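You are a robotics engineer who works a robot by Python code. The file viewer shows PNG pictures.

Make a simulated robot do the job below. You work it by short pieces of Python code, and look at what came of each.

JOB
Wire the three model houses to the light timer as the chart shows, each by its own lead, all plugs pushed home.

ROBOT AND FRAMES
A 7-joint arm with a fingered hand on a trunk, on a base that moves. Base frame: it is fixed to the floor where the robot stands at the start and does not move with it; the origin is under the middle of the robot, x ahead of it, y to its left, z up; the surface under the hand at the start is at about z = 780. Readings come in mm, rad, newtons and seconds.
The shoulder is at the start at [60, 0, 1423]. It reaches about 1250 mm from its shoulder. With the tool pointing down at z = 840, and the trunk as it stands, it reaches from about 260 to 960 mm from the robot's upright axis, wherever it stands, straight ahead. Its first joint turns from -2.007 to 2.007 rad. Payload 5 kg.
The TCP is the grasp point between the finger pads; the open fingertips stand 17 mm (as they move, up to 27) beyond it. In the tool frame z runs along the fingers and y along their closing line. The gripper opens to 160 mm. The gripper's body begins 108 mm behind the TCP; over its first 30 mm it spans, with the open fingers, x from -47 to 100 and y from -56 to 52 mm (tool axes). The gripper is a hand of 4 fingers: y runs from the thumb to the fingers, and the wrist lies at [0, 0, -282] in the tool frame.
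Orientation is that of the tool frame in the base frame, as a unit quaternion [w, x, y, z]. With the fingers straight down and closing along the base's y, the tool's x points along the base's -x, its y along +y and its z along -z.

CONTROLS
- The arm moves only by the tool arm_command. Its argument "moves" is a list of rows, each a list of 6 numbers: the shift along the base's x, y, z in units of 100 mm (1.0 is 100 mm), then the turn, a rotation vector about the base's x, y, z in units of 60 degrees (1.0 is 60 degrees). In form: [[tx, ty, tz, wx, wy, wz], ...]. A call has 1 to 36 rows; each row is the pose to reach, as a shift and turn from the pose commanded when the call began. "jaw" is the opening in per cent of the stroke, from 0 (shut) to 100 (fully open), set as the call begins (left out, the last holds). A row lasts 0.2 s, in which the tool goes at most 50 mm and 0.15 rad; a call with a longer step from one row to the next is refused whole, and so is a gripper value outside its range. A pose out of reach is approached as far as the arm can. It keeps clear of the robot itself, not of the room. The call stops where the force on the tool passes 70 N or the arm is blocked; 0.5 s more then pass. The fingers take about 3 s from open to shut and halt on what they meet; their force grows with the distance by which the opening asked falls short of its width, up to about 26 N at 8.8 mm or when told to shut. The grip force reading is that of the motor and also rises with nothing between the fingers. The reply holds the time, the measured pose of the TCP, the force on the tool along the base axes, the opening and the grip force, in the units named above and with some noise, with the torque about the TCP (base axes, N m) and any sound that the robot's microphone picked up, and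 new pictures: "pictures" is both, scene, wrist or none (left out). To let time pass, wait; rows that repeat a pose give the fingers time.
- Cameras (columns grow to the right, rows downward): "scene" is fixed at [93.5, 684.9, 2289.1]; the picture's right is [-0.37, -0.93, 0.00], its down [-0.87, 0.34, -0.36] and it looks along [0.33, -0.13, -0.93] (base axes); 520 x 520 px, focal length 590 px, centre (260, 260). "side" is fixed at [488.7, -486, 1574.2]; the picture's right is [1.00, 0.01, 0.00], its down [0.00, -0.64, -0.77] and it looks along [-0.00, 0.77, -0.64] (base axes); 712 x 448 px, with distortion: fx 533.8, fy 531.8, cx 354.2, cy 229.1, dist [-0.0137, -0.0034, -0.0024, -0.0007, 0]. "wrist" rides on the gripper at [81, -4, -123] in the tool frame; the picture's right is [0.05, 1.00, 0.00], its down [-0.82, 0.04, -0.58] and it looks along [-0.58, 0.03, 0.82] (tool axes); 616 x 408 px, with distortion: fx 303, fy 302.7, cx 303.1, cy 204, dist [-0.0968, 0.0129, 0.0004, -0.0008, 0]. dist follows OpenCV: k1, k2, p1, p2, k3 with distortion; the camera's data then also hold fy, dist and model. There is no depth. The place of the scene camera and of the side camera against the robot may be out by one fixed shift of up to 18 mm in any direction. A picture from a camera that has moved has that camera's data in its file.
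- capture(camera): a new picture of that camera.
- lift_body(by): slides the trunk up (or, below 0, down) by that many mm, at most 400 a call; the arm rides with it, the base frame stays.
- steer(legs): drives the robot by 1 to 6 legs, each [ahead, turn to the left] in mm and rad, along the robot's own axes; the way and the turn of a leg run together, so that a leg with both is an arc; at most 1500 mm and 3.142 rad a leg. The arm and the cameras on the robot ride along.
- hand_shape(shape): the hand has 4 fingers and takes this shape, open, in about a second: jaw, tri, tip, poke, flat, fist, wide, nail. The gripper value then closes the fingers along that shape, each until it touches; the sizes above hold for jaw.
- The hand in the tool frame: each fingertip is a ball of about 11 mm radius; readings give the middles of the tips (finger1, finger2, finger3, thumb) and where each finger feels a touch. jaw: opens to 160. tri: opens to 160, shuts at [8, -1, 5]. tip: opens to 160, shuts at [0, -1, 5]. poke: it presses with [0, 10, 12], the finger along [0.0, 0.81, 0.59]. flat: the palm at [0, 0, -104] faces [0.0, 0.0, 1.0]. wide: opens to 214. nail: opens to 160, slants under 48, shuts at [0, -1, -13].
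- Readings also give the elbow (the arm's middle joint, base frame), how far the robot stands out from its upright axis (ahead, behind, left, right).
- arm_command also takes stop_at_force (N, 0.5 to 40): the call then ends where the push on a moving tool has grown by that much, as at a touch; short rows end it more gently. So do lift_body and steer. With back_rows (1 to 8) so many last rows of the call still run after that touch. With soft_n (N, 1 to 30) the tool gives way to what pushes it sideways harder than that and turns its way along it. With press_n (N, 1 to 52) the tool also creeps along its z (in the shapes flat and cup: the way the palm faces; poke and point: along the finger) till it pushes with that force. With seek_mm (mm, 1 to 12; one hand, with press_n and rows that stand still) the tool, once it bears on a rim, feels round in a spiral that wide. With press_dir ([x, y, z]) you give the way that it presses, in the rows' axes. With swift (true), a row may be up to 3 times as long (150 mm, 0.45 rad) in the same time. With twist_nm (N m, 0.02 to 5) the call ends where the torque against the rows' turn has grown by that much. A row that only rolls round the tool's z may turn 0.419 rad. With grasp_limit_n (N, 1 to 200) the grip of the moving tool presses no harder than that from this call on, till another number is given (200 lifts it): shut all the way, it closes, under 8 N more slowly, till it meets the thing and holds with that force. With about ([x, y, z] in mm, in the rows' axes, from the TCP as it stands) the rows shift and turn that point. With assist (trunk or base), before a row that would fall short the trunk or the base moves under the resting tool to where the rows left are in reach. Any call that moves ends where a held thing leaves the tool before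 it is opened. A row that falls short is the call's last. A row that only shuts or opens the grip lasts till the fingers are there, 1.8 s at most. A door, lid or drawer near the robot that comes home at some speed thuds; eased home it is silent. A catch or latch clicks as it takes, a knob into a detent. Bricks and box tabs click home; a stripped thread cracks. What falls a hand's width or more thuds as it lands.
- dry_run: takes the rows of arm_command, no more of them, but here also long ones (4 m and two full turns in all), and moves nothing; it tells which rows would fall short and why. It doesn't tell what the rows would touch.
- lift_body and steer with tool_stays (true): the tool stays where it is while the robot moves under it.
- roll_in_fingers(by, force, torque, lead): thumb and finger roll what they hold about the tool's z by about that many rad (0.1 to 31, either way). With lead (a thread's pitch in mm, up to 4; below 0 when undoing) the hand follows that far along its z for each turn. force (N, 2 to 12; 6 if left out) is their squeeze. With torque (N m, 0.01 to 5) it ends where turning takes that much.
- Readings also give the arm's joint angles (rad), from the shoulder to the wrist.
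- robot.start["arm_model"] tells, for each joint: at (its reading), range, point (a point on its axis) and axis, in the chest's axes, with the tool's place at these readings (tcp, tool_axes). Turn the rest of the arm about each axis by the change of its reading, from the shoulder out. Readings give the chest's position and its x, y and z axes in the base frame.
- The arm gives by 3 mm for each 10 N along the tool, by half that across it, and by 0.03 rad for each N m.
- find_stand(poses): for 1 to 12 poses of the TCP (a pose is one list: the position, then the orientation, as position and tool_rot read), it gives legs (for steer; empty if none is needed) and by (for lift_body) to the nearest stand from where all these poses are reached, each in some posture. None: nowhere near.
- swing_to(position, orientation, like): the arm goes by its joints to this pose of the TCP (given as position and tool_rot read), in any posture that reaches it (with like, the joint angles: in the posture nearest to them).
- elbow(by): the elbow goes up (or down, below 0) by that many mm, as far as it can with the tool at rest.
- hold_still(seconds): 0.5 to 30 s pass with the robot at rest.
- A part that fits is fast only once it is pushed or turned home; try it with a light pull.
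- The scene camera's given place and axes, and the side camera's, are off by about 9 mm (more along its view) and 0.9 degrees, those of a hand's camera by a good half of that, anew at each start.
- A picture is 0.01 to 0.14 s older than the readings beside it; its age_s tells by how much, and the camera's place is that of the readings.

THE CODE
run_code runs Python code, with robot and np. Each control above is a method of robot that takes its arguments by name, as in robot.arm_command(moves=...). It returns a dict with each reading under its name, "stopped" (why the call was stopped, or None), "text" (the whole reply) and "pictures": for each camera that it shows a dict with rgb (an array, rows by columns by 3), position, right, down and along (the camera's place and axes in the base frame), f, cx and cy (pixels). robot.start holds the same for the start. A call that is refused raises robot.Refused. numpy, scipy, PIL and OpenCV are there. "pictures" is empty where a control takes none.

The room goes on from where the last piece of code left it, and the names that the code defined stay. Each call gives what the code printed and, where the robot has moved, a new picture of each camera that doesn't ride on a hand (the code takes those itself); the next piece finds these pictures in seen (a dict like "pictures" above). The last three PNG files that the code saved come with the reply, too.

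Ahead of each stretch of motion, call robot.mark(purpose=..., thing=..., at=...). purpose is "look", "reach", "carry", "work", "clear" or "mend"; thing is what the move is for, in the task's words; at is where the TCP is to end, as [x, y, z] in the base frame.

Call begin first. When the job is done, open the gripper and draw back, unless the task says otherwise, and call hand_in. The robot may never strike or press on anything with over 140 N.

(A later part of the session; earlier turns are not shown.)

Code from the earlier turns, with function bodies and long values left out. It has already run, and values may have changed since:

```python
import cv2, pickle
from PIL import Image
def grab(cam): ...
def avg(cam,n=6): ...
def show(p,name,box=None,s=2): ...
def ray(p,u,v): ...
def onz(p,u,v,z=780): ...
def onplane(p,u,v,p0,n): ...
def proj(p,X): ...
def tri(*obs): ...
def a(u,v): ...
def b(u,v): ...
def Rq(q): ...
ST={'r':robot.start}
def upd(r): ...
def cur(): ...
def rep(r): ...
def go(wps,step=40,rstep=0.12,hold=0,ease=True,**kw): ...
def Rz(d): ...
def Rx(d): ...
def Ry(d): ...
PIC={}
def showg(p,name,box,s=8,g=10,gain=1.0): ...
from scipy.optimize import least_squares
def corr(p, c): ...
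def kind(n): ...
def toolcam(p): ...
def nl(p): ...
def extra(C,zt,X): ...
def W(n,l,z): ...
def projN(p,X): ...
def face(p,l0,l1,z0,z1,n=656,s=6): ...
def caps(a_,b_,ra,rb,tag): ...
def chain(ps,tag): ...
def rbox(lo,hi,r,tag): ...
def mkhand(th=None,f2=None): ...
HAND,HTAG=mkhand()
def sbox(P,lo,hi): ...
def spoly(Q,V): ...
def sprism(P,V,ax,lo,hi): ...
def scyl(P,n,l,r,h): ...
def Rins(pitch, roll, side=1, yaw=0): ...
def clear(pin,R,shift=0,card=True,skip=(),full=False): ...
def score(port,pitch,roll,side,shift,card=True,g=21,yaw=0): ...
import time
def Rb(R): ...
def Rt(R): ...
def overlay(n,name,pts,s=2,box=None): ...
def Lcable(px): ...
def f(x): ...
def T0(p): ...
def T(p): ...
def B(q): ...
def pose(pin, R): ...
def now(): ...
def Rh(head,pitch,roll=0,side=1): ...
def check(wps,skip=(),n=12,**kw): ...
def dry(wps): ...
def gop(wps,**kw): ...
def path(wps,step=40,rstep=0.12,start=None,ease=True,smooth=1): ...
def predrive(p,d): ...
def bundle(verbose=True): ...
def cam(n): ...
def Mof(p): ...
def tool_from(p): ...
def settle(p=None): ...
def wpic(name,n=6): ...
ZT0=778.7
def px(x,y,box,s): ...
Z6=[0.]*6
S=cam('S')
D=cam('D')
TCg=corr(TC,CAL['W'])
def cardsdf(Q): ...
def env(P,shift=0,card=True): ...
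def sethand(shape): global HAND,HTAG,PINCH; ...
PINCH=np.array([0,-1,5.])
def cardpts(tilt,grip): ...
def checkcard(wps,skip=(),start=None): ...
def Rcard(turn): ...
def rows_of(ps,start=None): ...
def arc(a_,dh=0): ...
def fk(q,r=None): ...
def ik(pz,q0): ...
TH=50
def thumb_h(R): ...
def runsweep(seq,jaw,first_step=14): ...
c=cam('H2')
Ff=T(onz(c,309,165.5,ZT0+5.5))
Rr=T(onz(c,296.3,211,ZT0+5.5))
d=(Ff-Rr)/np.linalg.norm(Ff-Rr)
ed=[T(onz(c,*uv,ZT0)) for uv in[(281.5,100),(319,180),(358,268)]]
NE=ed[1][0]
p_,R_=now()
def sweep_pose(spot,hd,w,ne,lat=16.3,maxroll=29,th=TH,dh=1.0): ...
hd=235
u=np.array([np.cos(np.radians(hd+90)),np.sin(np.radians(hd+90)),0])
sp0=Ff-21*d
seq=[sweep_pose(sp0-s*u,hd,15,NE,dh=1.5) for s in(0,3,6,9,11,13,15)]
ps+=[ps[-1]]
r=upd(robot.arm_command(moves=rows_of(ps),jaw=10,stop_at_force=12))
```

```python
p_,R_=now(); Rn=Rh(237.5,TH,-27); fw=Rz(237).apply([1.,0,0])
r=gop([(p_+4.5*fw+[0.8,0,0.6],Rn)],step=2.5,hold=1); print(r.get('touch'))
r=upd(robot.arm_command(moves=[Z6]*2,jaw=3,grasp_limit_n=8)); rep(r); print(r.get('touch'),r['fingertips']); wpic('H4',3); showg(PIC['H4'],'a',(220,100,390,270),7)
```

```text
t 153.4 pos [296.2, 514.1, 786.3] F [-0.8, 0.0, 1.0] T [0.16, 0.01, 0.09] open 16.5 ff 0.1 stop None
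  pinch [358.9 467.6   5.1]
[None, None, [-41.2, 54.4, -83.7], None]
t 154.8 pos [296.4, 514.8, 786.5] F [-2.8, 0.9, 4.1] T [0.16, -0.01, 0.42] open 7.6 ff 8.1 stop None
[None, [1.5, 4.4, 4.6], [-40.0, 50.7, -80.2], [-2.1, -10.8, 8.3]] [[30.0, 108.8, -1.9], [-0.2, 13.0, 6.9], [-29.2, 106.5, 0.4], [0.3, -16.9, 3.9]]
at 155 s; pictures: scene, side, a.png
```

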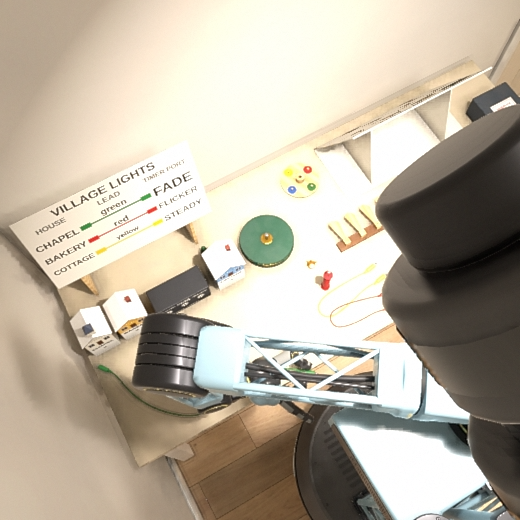

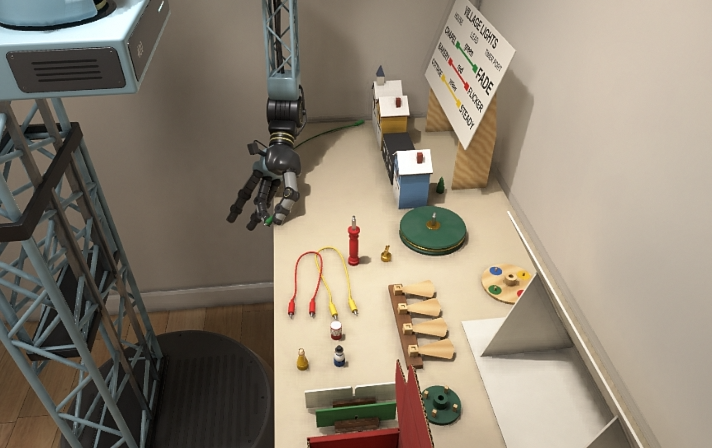

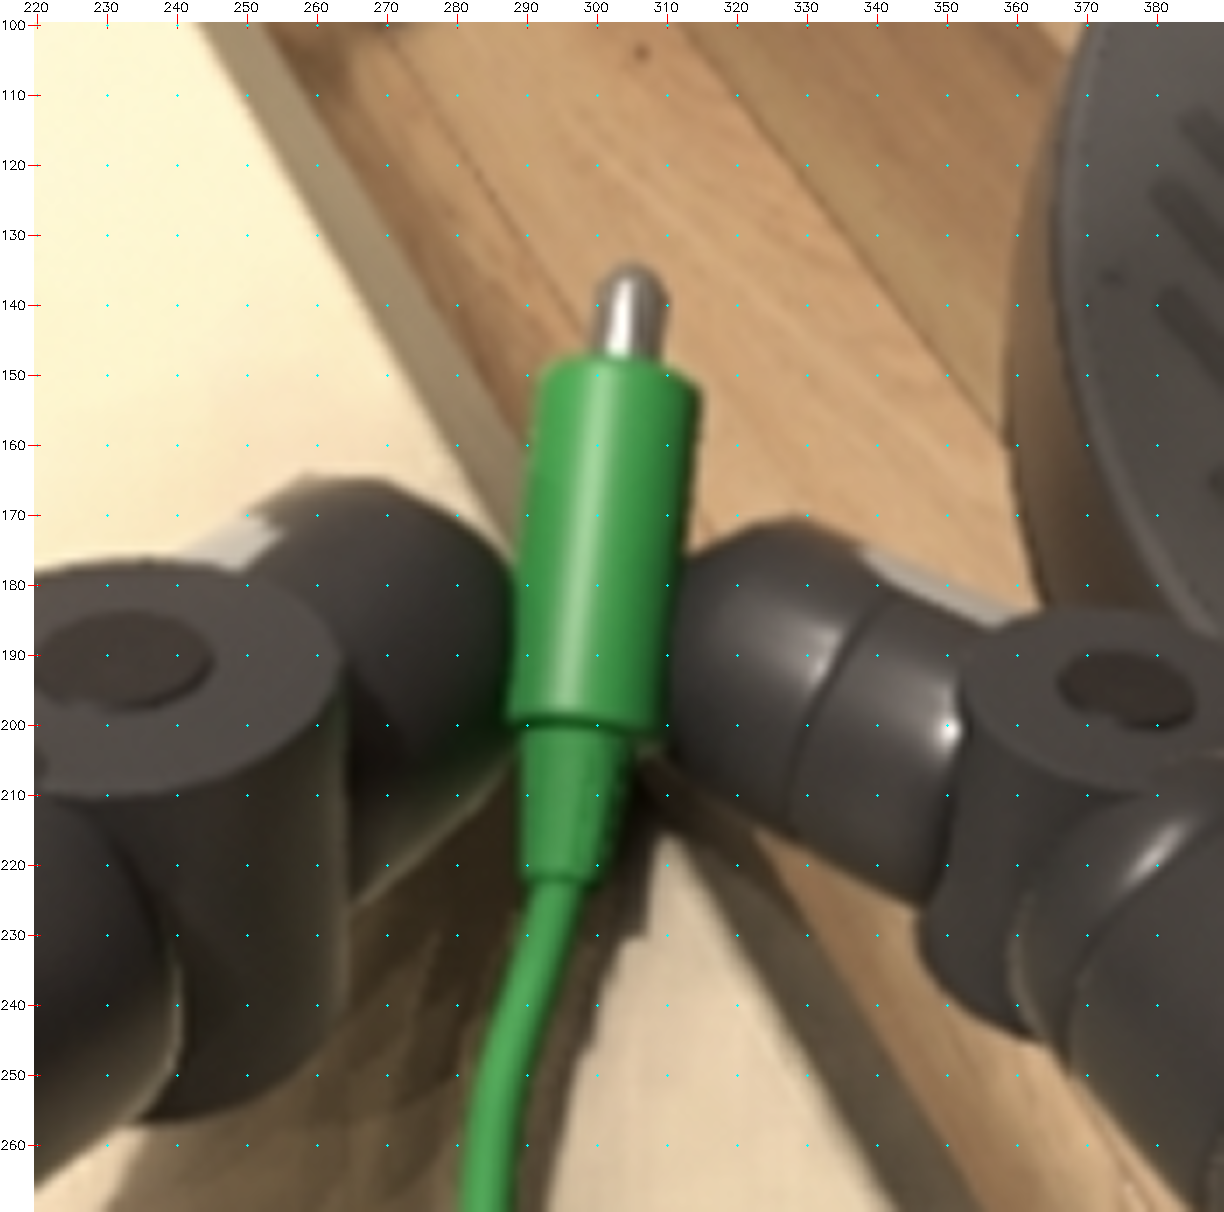

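```python
from scipy.ndimage import map_coordinates, gaussian_filter
PL=dict(L=25.4,R=5.5,NL=9.0,NR=2.55)
def contour(c,F,a_,P=PL):
    # returns 3D contour points, outward 3D offsets, tags
    a_=a_/np.linalg.norm(a_); o=c['position']; v=F-o; s=np.cross(a_,v); s/=np.linalg.norm(s); t=np.cross(s,a_); t*=-np.sign(t@v)  # t toward camera
    dist=np.linalg.norm(v-(v@a_)*a_); out=[]
    def side(r,ts,tag):
        k=r/dist
        for sg in(1,-1):
            e=sg*s*np.sqrt(1-k*k)+t*k
            for x in ts: out.append((F+x*a_+r*e,e,tag))
    side(P['R'],-np.linspace(1.5,P['L']-1.5,12),'side'); side(P['NR'],np.linspace(3,6,3),'nose')
    away=(v@a_)>0
    for an in np.radians([-62,-50,-38,38,50,62]+([-20,0,20] if away else [])): out.append((F+P['R']*(np.sin(an)*s+np.cos(an)*t*(1 if away else -1)),a_*np.cos(an)+s*np.sin(an)*0.35,'front'))
    for an in np.radians([-55,-35,-15,0,15,35,55]): out.append((F-P['L']*a_+P['R']*(np.sin(an)*s+np.cos(an)*t),-a_*np.cos(an)+s*np.sin(an)*0.3,'rear'))
    C=F+(P['NL']-P['NR'])*a_; w=(C-o)/np.linalg.norm(C-o); up=a_-(a_@w)*w; up/=np.linalg.norm(up)
    for an in np.radians([-45,-20,0,20,45]): e=np.cos(an)*up+np.sin(an)*s; out.append((C+P['NR']*e,e,'tip'))
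    return np.array([x[0] for x in out]),np.array([x[1] for x in out]),np.array([x[2] for x in out])
def fitplug(c,im,front,rear,depth=146,tilt=20,name='a',fixz=None,free_dims=False,skip=(),P=PL,occl=None):
    im=im.astype(float)
    o,d1=ray(c,*front); o,d2=ray(c,*rear); dz=P['L']*np.sin(np.radians(tilt))/2
    F=o+d1*(depth+dz); Rr=o+d2*(depth-dz)
    if fixz is not None: F=onz(c,*front,fixz); Rr=onz(c,*rear,fixz)
    x=np.r_[F,(F-Rr)/np.linalg.norm(F-Rr),P['L'],P['R'],P['NL'],P['NR']]
    def PP(x): return dict(L=x[6],R=x[7],NL=x[8],NR=x[9])
    for it,w in enumerate([3,2,1.5,1.2]):
        X,Nn,tg=contour(c,x[:3],x[3:6],PP(x)); uv=np.array(projN(c,X)).T; n2=np.array(projN(c,X+.1*Nn)).T-uv; n2/=np.linalg.norm(n2,axis=1)[:,None]
        ts=np.arange(-w,w+.01,.1); Q=uv[:,None]+ts[None,:,None]*n2[:,None]
        def samp(Q): return np.stack([map_coordinates(im[...,k],[Q[...,1],Q[...,0]],order=3) for k in range(3)],-1)
        g=np.linalg.norm(samp(Q+.6*n2[:,None])-samp(Q-.6*n2[:,None]),axis=-1); j=g.argmax(1); E=uv+ts[j][:,None]*n2
        wt=np.minimum(g.max(1)/35,1)*(j>0)*(j<len(ts)-1)*~np.isin(tg,skip)
        if occl: wt=wt*~occl(E,tg)
        def f(y):
            X,_,t2=contour(c,y[:3],y[3:6],PP(y)); 
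            if len(X)!=len(E): return np.full(len(E)+7,5.)
            e=((np.array(projN(c,X)).T-E)*n2).sum(1)*wt/0.3
            pr=(y[6:10]-[P['L'],P['R'],P['NL'],P['NR']])/(np.array([1,1,1,1]) if free_dims else np.array([.02,.01,.05,.02]))
            return np.r_[e,(np.linalg.norm(y[3:6])-1)*100,pr,[(y[2]-fixz)*20,y[5]*200] if fixz is not None else [0,0]]
        s=least_squares(f,x,loss='soft_l1'); x=s.x
    X,_,tg=contour(c,x[:3],x[3:6],PP(x)); uv=np.array(projN(c,X)).T; x0,y0=(uv.min(0)-14).astype(int); x1,y1=(uv.max(0)+14).astype(int); x0=max(x0,0); y0=max(y0,0); k=9
    v=cv2.resize(im[y0:y1,x0:x1].astype(np.uint8),None,fx=k,fy=k,interpolation=cv2.INTER_CUBIC)
    for (u_,v_),e,w_ in zip(uv,E,wt):
        cv2.circle(v,(int((u_-x0+.5)*k),int((v_-y0+.5)*k)),3,(255,0,255),-1)
        if w_>0: cv2.circle(v,(int((e[0]-x0+.5)*k),int((e[1]-y0+.5)*k)),2,(0,255,255),-1)
    if name: Image.fromarray(v).save(name+'.png')
    return x[:3],x[3:6]/np.linalg.norm(x[3:6]),x[6:],np.sqrt(np.mean(s.fun**2))
for k,f_,r_ in[('H1',(297.3,174),(293,212.3)),('G3',(301,149.7),(302.3,199.7)),('G2',(298.2,149.3),(299.6,197.6)),('H2',(309,165.5),(296.3,211))]:
    F,a_,dm,rms=fitplug(cam(k),PIC[k]['rgb'],f_,r_,fixz=ZT0+5.5,free_dims=True,name='b' if k=='H1' else None); print(k,T(F),dm.round(2).tolist(),round(rms,2))
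```

```text
H1 [379.  432.9   5.5] [25.38, 5.8, 9.7, 0.87] 0.6
G3 [767.3  79.9   5.5] [24.94, 5.93, 9.15, 1.86] 1.11
G2 [765.6  79.    5.5] [25.24, 5.87, 9.23, 2.72] 0.81
H2 [359.7 445.9   5.5] [25.35, 5.83, 9.49, 0.79] 0.72
at 155 s; pictures: b.png
```

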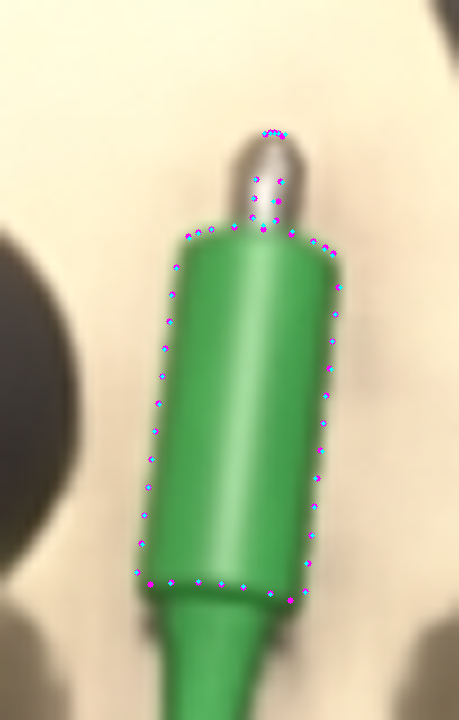

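```python
PL=dict(L=25.3,R=5.75,NL=9.2,NR=2.6)
def infing(E,tg): return (tg=='side')&(E[:,1]>172)
def report(F,a_):
    t=-(F-PINCH)@a_; off=F+t*a_-PINCH
    print('front',F,'g',round(-t,1),'axis off',off,'pitch',round(np.degrees(np.arctan2(a_[2],a_[0])),1),'skew',round(np.degrees(np.arcsin(a_[1])),1))
for R_ in(5.6,5.75,5.9):
    F,a_,dm,rms=fitplug(TCg,PIC['H4']['rgb'],(303.3,151.5),(298,201),skip=('nose',),P=dict(PL,R=R_),occl=infing); report(F,a_)
    print('   world dir',now()[1].apply(a_)*100,'rear h',(now()[0]+now()[1].apply(F-25.3*a_-PINCH)),rms)
```

```text
front [16.3  0.2 14.2] g 16.9 axis off [ 6.4 -0.7 -4.6] pitch 53.7 skew 6.1
   world dir [-59.1 -80.1  -9.3] rear h [359.5 475.8  13.7] 0.699570864286718
front [14.9  0.3 17.7] g 19.2 axis off [ 2.6 -0.8 -2.1] pitch 49.9 skew 5.7
   world dir [-61.3 -78.9  -3.2] rear h [360.4 473.2   9.2] 0.9877936505970776
front [13.6  0.4 20.8] g 20.7 axis off [-0.5 -0.9  0.6] pitch 46.6 skew 5.9
   world dir [-63.6 -77.1   1.7] rear h [361.2 470.7   5.3] 1.0583032974262911
at 155 s; pictures: a.png
```

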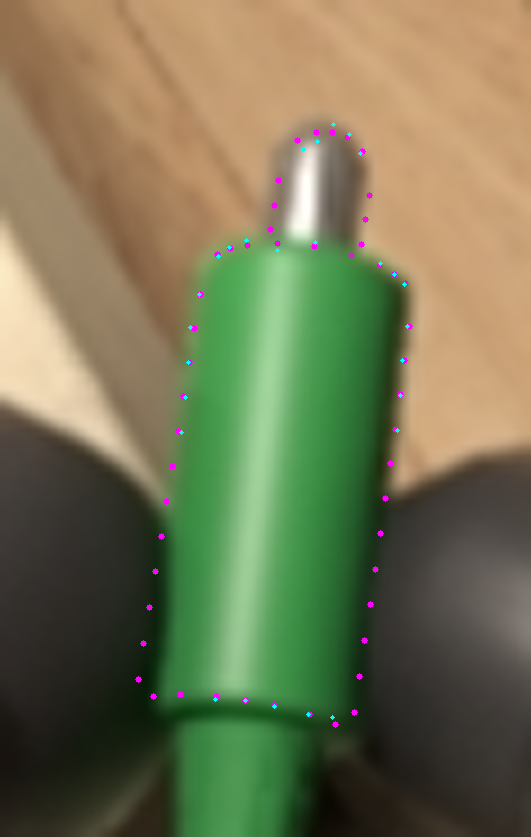

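```python
PL=dict(L=25.3,R=5.9,NL=9.2,NR=2.6)
HAND=np.vstack([HAND,[(30*s,*p) for s in(1,-1) for p in[(90,-30,13),(107,-0.5,11)]]]); HTAG=np.r_[HTAG,['curl']*4]
p_,R_=now()
wH=[(p_+[-3,0,22],Rh(240,50,-22)),((400,540,160),Rh(255,50,-5)),((440,650,400),Rh(270,50,0)),((445,680,600),Rh(275,48,0)),((425,560,675),Rh(278,45,0)),((402,410,660),Rh(280,45,0))]
print(check(wH[1:],start=pose(*wH[0]))); t_=dry(wH); print(t_)
q=np.array(ST['r']['joint angles'])
for w in wH: q,e=ik(pose(*w),q); print(q.round(2).tolist(),round(e,1))
robot.mark(purpose='carry',thing='green lead, first plug to the CHAPEL port',at=list(pose((640,888,34),Rh(0,47))[0]))
if 'every row' in t_:
    ps=path([pose(*wH[0])],step=9,ease=False); ps+=path([pose(*w) for w in wH[1:]],step=36,start=ps[-1],smooth=4); print(len(ps))
    r=upd(robot.arm_command(moves=rows_of(ps))); rep(r); print(r.get('touch'),r['fingertips'],r['joint angles']); r=upd(robot.hold_still(seconds=1.0))
    wpic('H5',1); print(now()[0]); showg(PIC['H5'],'a',(220,100,390,270),6); show(PIC['H5'],'b')
```

```text
((13.9, 'wall', 'wrist'), [445.0, 679.0, 596.0])
every row is in reach
fingertips at the last pose, as now bent (base frame): [[248.0, 410.0, 1465.0], [336.0, 453.0, 1438.0], [239.0, 450.0, 1421.0], [364.0, 463.0, 1439.0]]
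[-0.89, 1.45, -0.01, 1.81, -0.49, 0.82, -1.02] 0.0
[-0.87, 1.17, 0.04, 1.88, -0.48, 0.97, -1.47] 0.0
[-0.99, 0.79, 0.03, 1.82, -0.44, 1.34, -1.83] 0.0
[-1.04, 0.52, 0.01, 1.75, -0.44, 1.61, -2.02] 0.0
[-0.98, 0.21, -0.0, 2.01, -0.49, 1.56, -2.13] 0.0
[-0.84, -0.02, -0.01, 2.34, -0.6, 1.41, -2.2] 0.0
30
t 161.3 pos [347.2, 460.7, 1442.8] F [0.0, 0.1, -1.2] T [-0.06, -0.01, -0.03] open 7.4 ff 3.4 stop None
[None, [1.6, 6.4, 3.3], None, [1.1, -5.8, 2.2]] [[29.6, 95.5, 4.4], [-0.2, 13.0, 6.9], [-30.3, 94.7, 5.3], [0.3, -15.7, 3.9]] [-0.576, -0.014, 0.244, 2.334, -0.599, 1.414, -2.194]
[403.3 409.3 658.4]
at 163 s; pictures: scene, side, a.png, b.png
```

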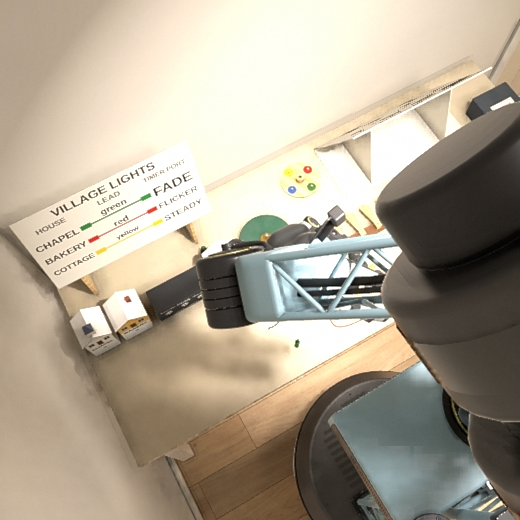

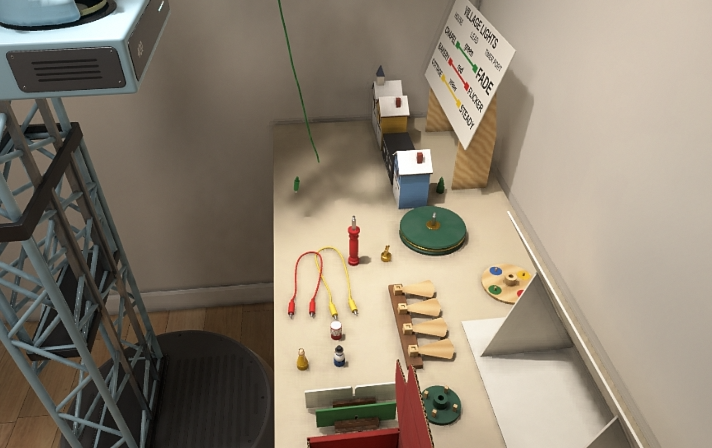

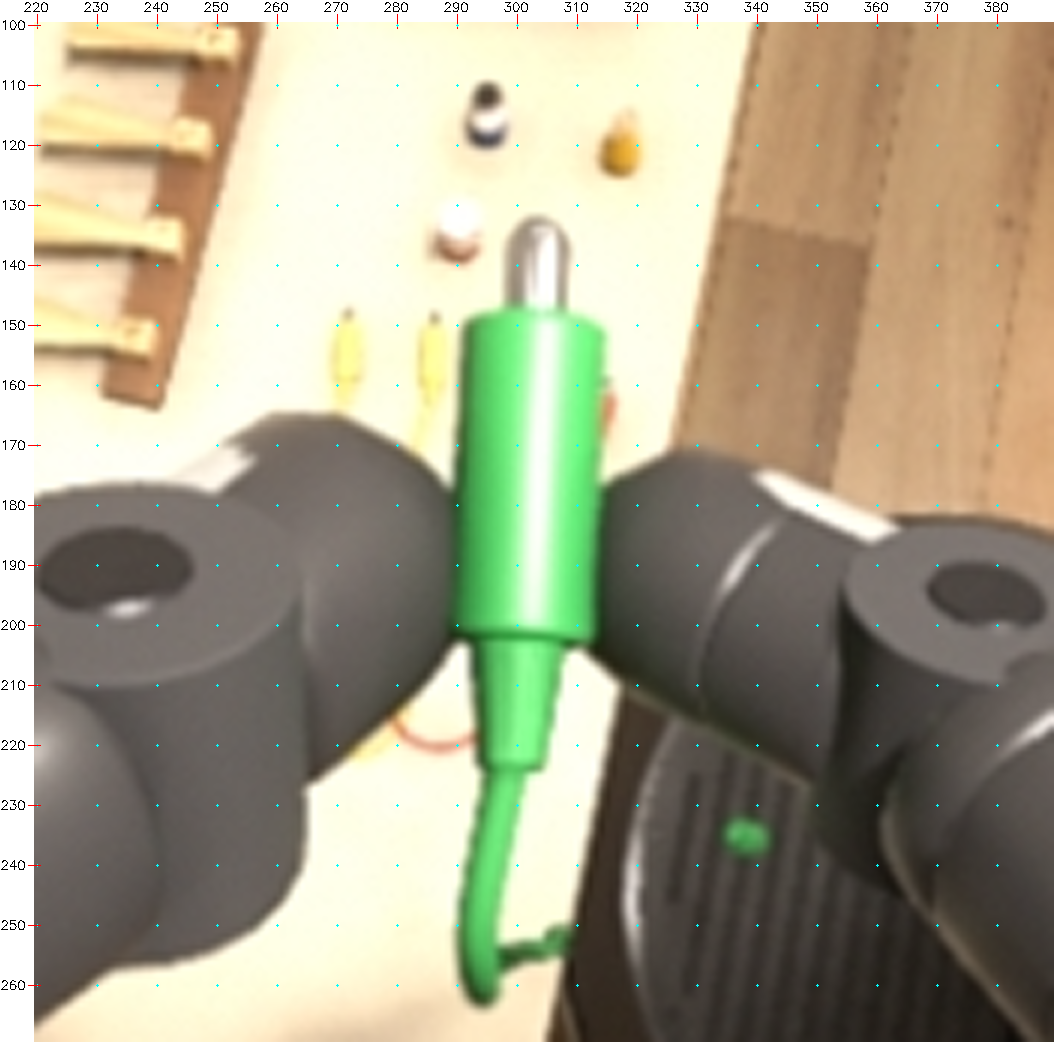

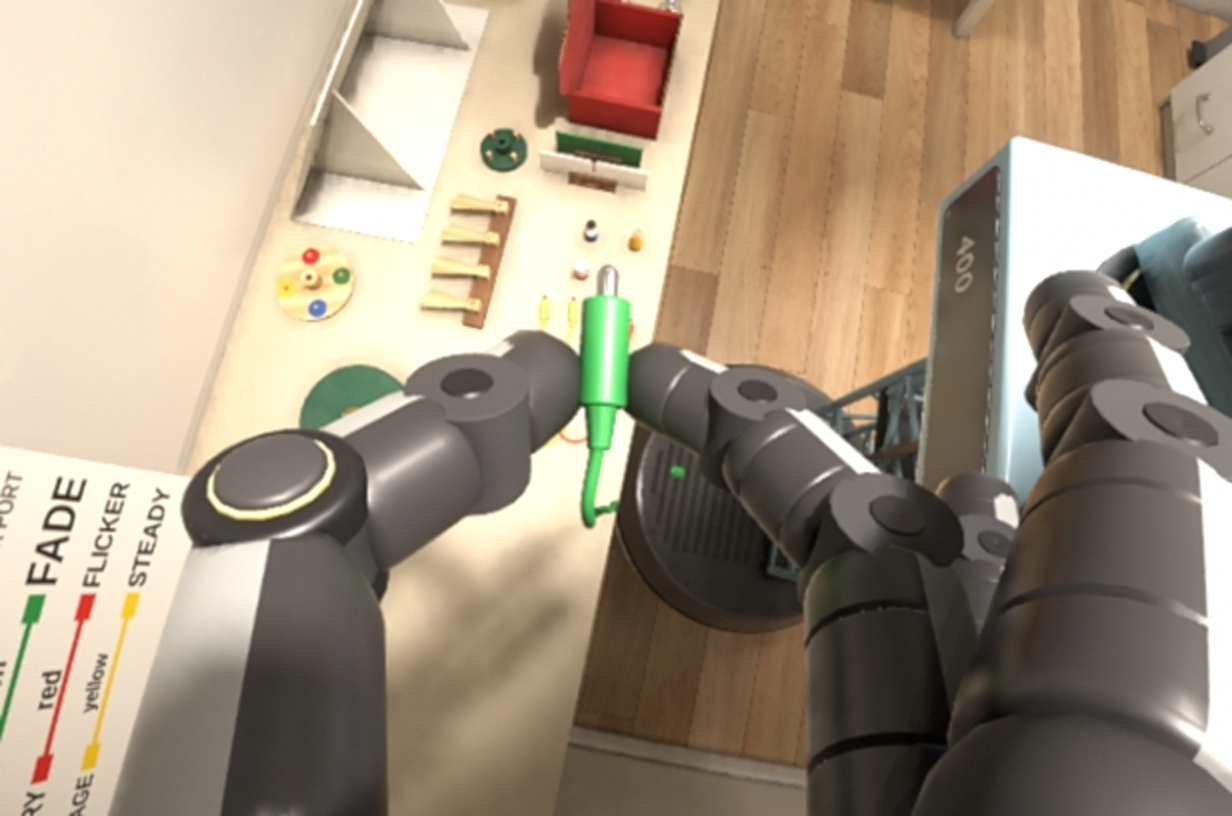

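```python
ims=[]
for i in range(6):
    d_=grab('side'); ims.append(cv2.resize(d_['rgb'][60:230,260:350],None,fx=2.6,fy=2.6)); time.sleep(0.2)
Image.fromarray(np.hstack(ims)).save('a.png')
r=upd(robot.hold_still(seconds=0.5)); print(r['text']); wpic('H6',1); showg(PIC['H6'],'b',(220,100,390,270),6)
```

```text
time: 169.8
position: [347.2, 460.9, 1442.7]
tool_rot: [0.231, 0.74, -0.551, 0.31]
wrist_force: [-0.7, -0.2, -0.6]
mean force: [0.14, 0.2, -0.26]
torque: [0.0, -0.02, 0.01]
opening: 8.6
finger_force: 3.7
shape: tip
fingertips: [[30.2, 107.1, -2.5], [0.2, 14.4, 5.7], [-29.9, 106.8, -1.9], [0.3, -15.7, 3.9]]
touch: [-, [1.9, 6.0, 3.7], -, [1.0, -5.5, 2.5]]
joint angles: [-0.576, -0.012, 0.244, 2.334, -0.599, 1.415, -2.192]
elbow: [81.6, 355.5, 1923.8]
trunk travel left (down, up): [-777.0, 213.0]
robot x, y, heading: [-1.3, 313.1, 0.136]
stands out: [434.0, 310.0, 360.0, 350.0]
chest position: [-0.3, 314.2, 1422.4]
chest axes: [[0.9902, 0.1396, 0.0], [-0.1396, 0.9902, -0.0002], [0.0, 0.0002, 1.0]]
at 170 s; pictures: scene, side, a.png, b.png
```

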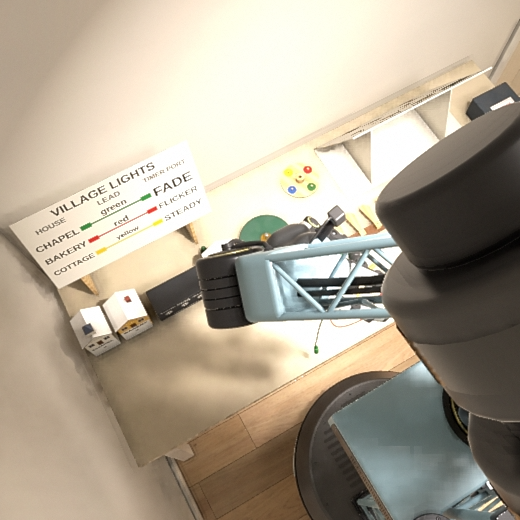

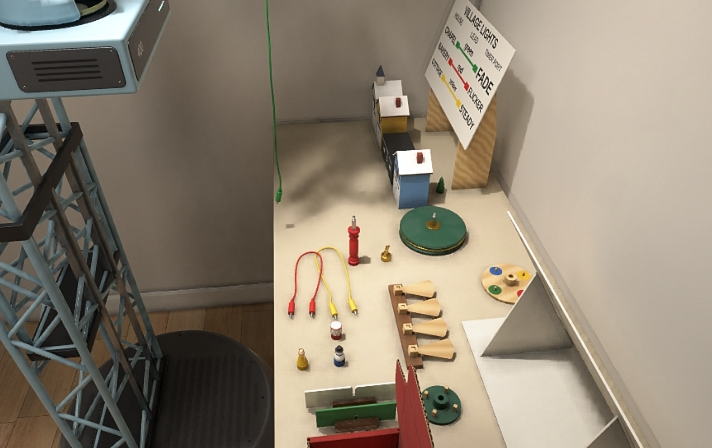

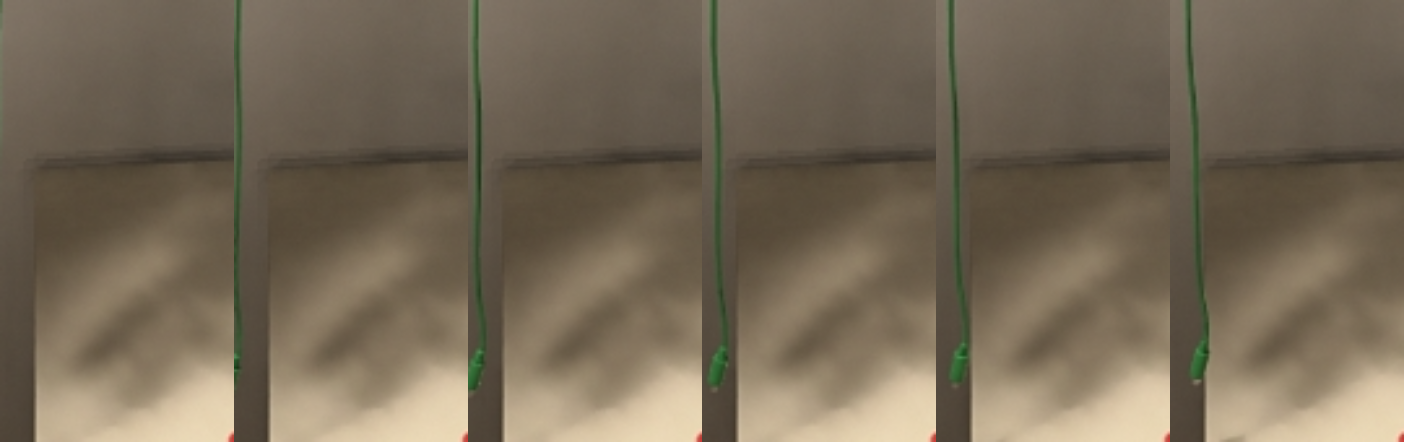

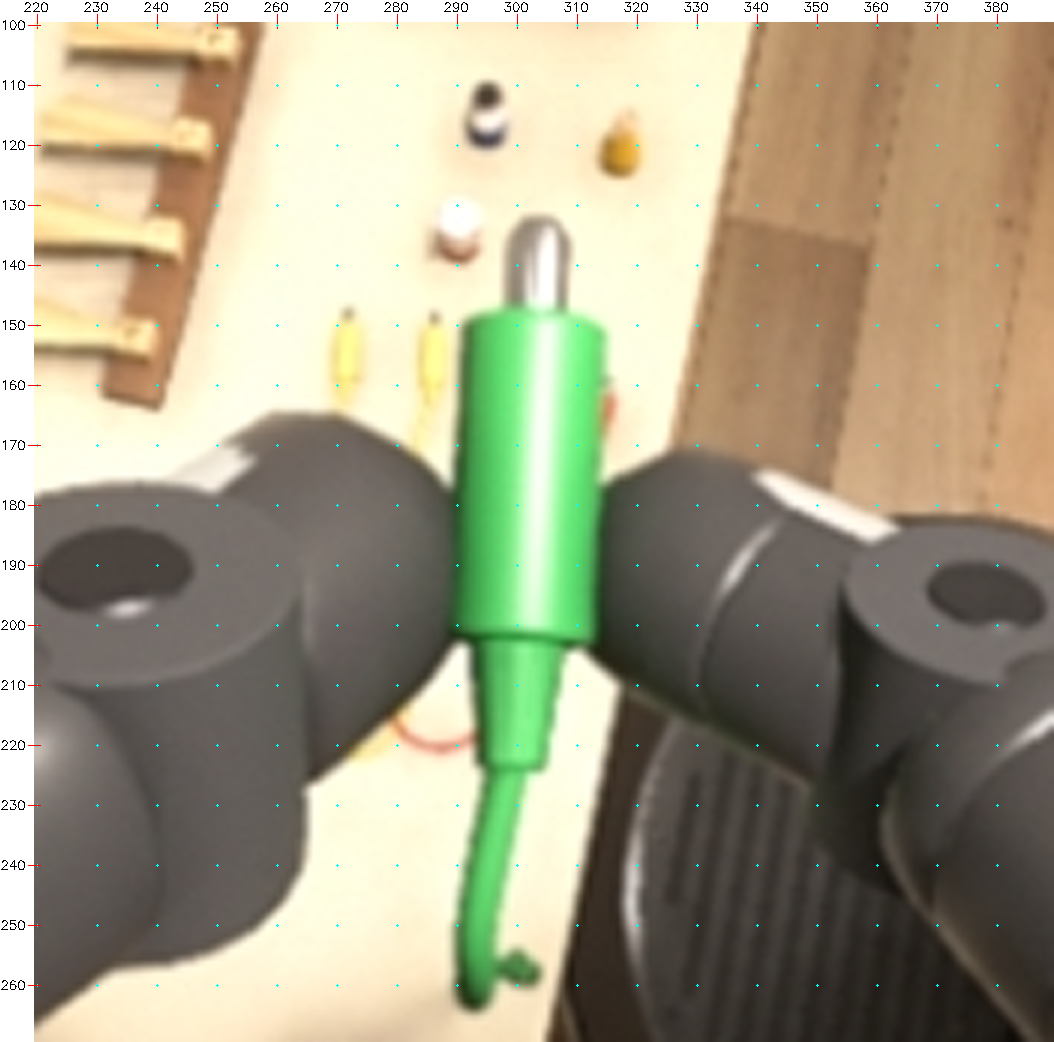

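```python
wpic('H6',4)
F,a_,dm,rms=fitplug(TCg,PIC['H6']['rgb'],(302.7,150),(301.2,203),skip=('nose',),P=PL,depth=143,tilt=12,occl=lambda E,tg:(tg=='side')&(E[:,1]>170)&(E[:,1]<182)); report(F,a_); print(rms)
for i in range(3):
    d_=grab('side'); s_=grab('scene'); 
    def gr(im,box):
        x0,y0,x1,y1=box; q=im[y0:y1,x0:x1].astype(int); m=(q[...,1]-q[...,0]>22)&(q[...,1]-q[...,2]>15); m=cv2.morphologyEx(m.astype(np.uint8),cv2.MORPH_OPEN,np.ones((3,3),np.uint8)); ys,xs=np.nonzero(m); 
        k=ys>ys.max()-8; return xs[k].mean()+x0,ys[k].mean()+y0
    try: a1_=gr(d_['rgb'],(230,130,340,240)); a2_=gr(s_['rgb'],(260,325,380,400)); X,e=tri((D,*a1_),(S,*a2_)); print(a1_,a2_,T(X),e)
    except Exception as e: print(e)
```

```text
front [16.1 -0.2 17.7] g 20.4 axis off [-0.1  0.6  0.1] pitch 37.4 skew 0.2
0.6451318832626363
(np.float64(280.8285714285714), np.float64(194.37142857142857)) (np.float64(312.6363636363636), np.float64(347.5)) [386.5 440.4  94.6] [1.1, 1.1]
(np.float64(280.8888888888889), np.float64(194.38888888888889)) (np.float64(312.6363636363636), np.float64(347.5)) [386.5 440.4  94.5] [1.0, 1.0]
(np.float64(280.8285714285714), np.float64(194.37142857142857)) (np.float64(312.6363636363636), np.float64(347.5)) [386.5 440.4  94.6] [1.1, 1.1]
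at 172 s; pictures: a.png
```

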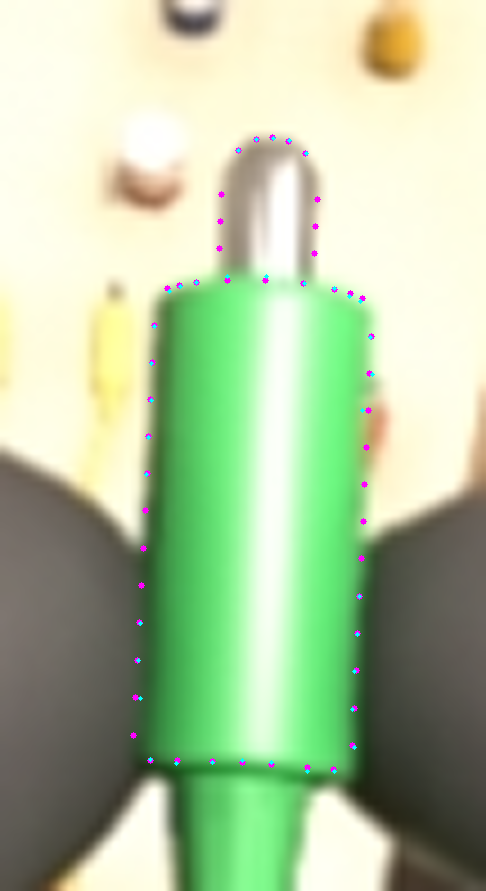

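```python
PG=38
wI=[((409,418,597),Rh(282,44)),((412,505,545),Rh(290,42)),((420,650,405),Rh(312,PG)),((438,795,265),Rh(345,PG)),((485,872,165),Rh(359,PG)),((565,886,75),Rh(360,PG)),((606,886,44),Rh(360,PG))]
print(check(wI)); t_=dry(wI); print(t_)
q=np.array(ST['r']['joint angles'])
for w in wI: q,e=ik(pose(*w),q); print(q.round(2).tolist(),round(e,1))
ps=path([pose(*w) for w in wI],step=27,smooth=2); print(len(ps))
```

```text
((9.9, 'wall', 'thumb'), [568.0, 886.0, 73.0])
every row is in reach
fingertips at the last pose, as now bent (base frame): [[522.0, 851.0, 848.0], [492.0, 941.0, 823.0], [475.0, 845.0, 811.0], [486.0, 971.0, 825.0]]
[-0.79, 0.08, 0.05, 2.39, -0.63, 1.26, -2.12] 0.0
[-0.96, 0.23, 0.02, 2.33, -0.63, 1.16, -2.07] 0.0
[-1.14, 0.56, 0.02, 2.21, -0.82, 0.88, -2.01] 0.0
[-1.26, 0.87, -0.01, 2.05, -1.33, 0.68, -1.93] 0.0
[-1.21, 1.1, -0.01, 1.84, -1.63, 0.61, -1.91] 0.0
[-1.1, 1.29, -0.01, 1.61, -1.72, 0.58, -1.95] 0.0
[-1.04, 1.37, -0.01, 1.51, -1.73, 0.57, -2.01] 0.0
34
at 172 s; pictures: scene, side
```

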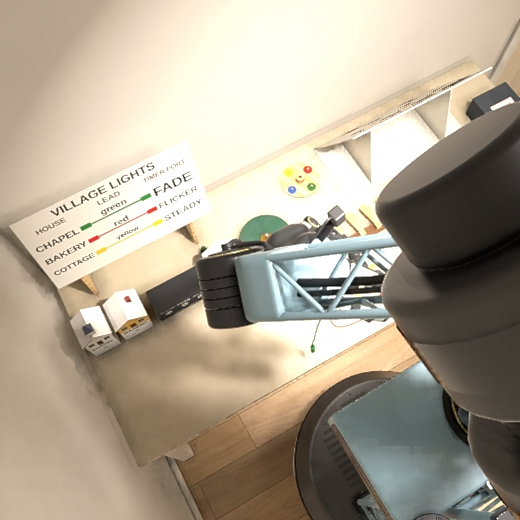

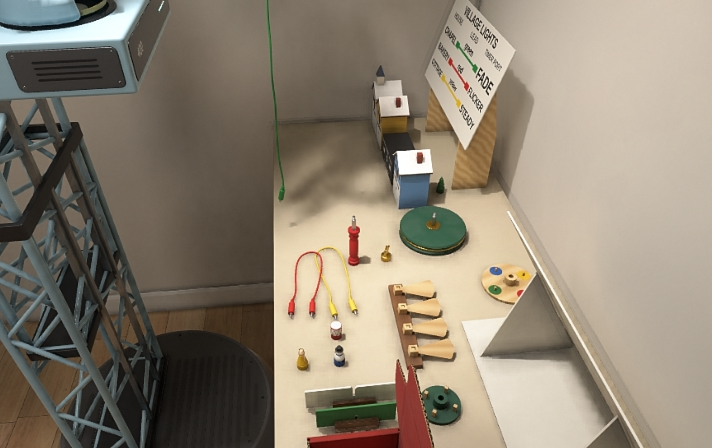

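```python
import inspect
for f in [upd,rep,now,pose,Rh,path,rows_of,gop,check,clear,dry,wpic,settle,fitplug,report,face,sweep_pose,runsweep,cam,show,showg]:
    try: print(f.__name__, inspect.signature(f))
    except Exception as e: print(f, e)
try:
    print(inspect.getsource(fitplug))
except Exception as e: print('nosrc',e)
print(len(ps)); print(now())
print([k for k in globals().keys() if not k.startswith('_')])
```

```text
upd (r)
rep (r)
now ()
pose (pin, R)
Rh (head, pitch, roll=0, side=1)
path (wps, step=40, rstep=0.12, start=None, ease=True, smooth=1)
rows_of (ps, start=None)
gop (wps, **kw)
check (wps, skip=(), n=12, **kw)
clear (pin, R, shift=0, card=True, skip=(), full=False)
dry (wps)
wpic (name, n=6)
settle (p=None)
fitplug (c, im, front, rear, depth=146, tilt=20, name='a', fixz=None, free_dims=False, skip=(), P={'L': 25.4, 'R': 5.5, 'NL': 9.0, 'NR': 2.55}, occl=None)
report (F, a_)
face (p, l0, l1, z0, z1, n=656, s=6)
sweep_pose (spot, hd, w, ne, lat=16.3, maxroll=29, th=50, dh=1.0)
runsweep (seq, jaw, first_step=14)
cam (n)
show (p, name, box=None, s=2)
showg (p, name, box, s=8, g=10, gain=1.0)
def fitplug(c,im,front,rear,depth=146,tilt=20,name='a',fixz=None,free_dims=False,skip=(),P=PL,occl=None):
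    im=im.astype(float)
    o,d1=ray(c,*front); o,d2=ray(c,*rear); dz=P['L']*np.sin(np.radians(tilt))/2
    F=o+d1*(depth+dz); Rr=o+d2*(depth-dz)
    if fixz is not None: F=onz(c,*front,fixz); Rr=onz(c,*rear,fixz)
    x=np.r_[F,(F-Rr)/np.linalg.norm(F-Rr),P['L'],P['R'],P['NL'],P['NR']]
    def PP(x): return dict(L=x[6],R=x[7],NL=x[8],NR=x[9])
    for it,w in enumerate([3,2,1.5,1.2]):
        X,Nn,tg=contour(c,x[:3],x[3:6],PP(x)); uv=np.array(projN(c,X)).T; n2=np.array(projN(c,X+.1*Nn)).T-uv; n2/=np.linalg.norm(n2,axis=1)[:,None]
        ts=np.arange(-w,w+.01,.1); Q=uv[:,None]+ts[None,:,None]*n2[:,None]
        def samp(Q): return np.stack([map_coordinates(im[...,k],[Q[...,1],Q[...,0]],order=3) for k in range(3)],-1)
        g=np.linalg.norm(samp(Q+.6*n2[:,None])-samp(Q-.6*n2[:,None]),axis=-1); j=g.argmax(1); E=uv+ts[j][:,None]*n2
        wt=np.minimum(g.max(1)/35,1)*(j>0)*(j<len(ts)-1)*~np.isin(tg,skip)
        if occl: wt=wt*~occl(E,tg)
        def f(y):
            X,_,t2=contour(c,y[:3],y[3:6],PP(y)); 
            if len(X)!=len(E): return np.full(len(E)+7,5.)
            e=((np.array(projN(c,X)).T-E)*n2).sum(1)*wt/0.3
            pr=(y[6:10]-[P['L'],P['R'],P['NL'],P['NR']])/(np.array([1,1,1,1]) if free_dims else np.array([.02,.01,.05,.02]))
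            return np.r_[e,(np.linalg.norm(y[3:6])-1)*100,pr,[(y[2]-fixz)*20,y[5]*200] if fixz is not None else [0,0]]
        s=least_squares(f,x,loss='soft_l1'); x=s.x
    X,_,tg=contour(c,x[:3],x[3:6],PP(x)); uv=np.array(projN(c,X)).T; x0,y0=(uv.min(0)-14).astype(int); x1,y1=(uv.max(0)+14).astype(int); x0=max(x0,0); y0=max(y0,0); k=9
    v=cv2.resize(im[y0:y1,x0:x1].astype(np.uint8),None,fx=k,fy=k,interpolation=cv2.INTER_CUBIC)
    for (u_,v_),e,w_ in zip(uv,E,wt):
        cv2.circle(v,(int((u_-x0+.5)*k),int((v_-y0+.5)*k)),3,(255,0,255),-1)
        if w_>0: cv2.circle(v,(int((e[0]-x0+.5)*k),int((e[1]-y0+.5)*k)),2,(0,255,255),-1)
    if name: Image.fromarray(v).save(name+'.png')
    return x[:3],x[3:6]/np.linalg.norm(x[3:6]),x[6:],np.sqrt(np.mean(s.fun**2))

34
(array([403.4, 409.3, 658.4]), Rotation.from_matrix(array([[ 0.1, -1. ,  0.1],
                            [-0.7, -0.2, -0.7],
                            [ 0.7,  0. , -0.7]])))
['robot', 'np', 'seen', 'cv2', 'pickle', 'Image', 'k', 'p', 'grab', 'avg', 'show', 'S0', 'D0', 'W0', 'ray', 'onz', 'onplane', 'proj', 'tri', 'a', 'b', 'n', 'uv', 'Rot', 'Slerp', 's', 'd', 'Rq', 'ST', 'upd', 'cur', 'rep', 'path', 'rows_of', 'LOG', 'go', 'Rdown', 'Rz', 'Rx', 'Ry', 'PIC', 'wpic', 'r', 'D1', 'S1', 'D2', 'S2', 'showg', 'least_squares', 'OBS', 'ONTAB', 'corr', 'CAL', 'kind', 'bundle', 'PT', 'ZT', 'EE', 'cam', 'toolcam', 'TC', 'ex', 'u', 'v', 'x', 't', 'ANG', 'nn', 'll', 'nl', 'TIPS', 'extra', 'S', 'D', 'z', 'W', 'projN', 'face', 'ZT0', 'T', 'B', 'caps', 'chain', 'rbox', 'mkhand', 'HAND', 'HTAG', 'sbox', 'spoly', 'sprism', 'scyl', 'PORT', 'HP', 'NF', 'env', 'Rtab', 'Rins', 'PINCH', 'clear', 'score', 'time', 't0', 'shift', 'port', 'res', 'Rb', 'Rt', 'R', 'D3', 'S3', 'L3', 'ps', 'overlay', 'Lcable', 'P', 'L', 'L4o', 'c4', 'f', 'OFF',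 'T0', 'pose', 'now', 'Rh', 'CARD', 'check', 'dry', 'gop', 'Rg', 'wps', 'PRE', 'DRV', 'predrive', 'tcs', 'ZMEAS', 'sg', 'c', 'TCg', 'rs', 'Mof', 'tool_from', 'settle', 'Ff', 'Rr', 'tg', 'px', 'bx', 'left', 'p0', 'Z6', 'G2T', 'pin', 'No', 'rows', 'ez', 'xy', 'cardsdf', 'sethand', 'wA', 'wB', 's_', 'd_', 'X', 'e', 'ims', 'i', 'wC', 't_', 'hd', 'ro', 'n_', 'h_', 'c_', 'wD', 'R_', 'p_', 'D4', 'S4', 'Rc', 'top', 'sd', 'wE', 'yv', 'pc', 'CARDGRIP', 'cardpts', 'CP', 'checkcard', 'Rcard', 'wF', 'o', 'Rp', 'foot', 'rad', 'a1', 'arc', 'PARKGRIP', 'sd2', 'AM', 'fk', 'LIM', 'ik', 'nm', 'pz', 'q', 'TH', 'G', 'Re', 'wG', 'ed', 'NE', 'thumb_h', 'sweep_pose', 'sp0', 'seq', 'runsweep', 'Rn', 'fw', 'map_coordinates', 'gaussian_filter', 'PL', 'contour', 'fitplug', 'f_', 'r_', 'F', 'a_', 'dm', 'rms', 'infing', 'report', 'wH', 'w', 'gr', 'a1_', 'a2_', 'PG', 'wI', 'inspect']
at 172 s; pictures: none, as the robot has not moved
```

```python
robot.mark(purpose="carry",thing="green lead, first plug to the CHAPEL port",at=[float(x) for x in ps[-1][0]])
r=upd(robot.arm_command(moves=rows_of(ps))); rep(r); print(now()[0], r['joint angles'], r['touch'])
p=wpic('I1'); show(p,'w',s=2)
sd=avg('side',4); show(sd,'sd',s=2)
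```

```text
t 178.9 pos [488.2, 953.6, 827.6] F [0.5, 0.2, 0.0] T [0.01, -0.01, 0.0] open 6.6 ff 2.6 stop None
[608.6 884.7  44.8] [-0.958, 1.37, 0.098, 1.508, -1.796, 0.642, -2.032] [None, [1.7, 4.9, 2.6], None, [0.7, -5.9, 1.6]]
at 179 s; pictures: scene, side, w.png, sd.png
```

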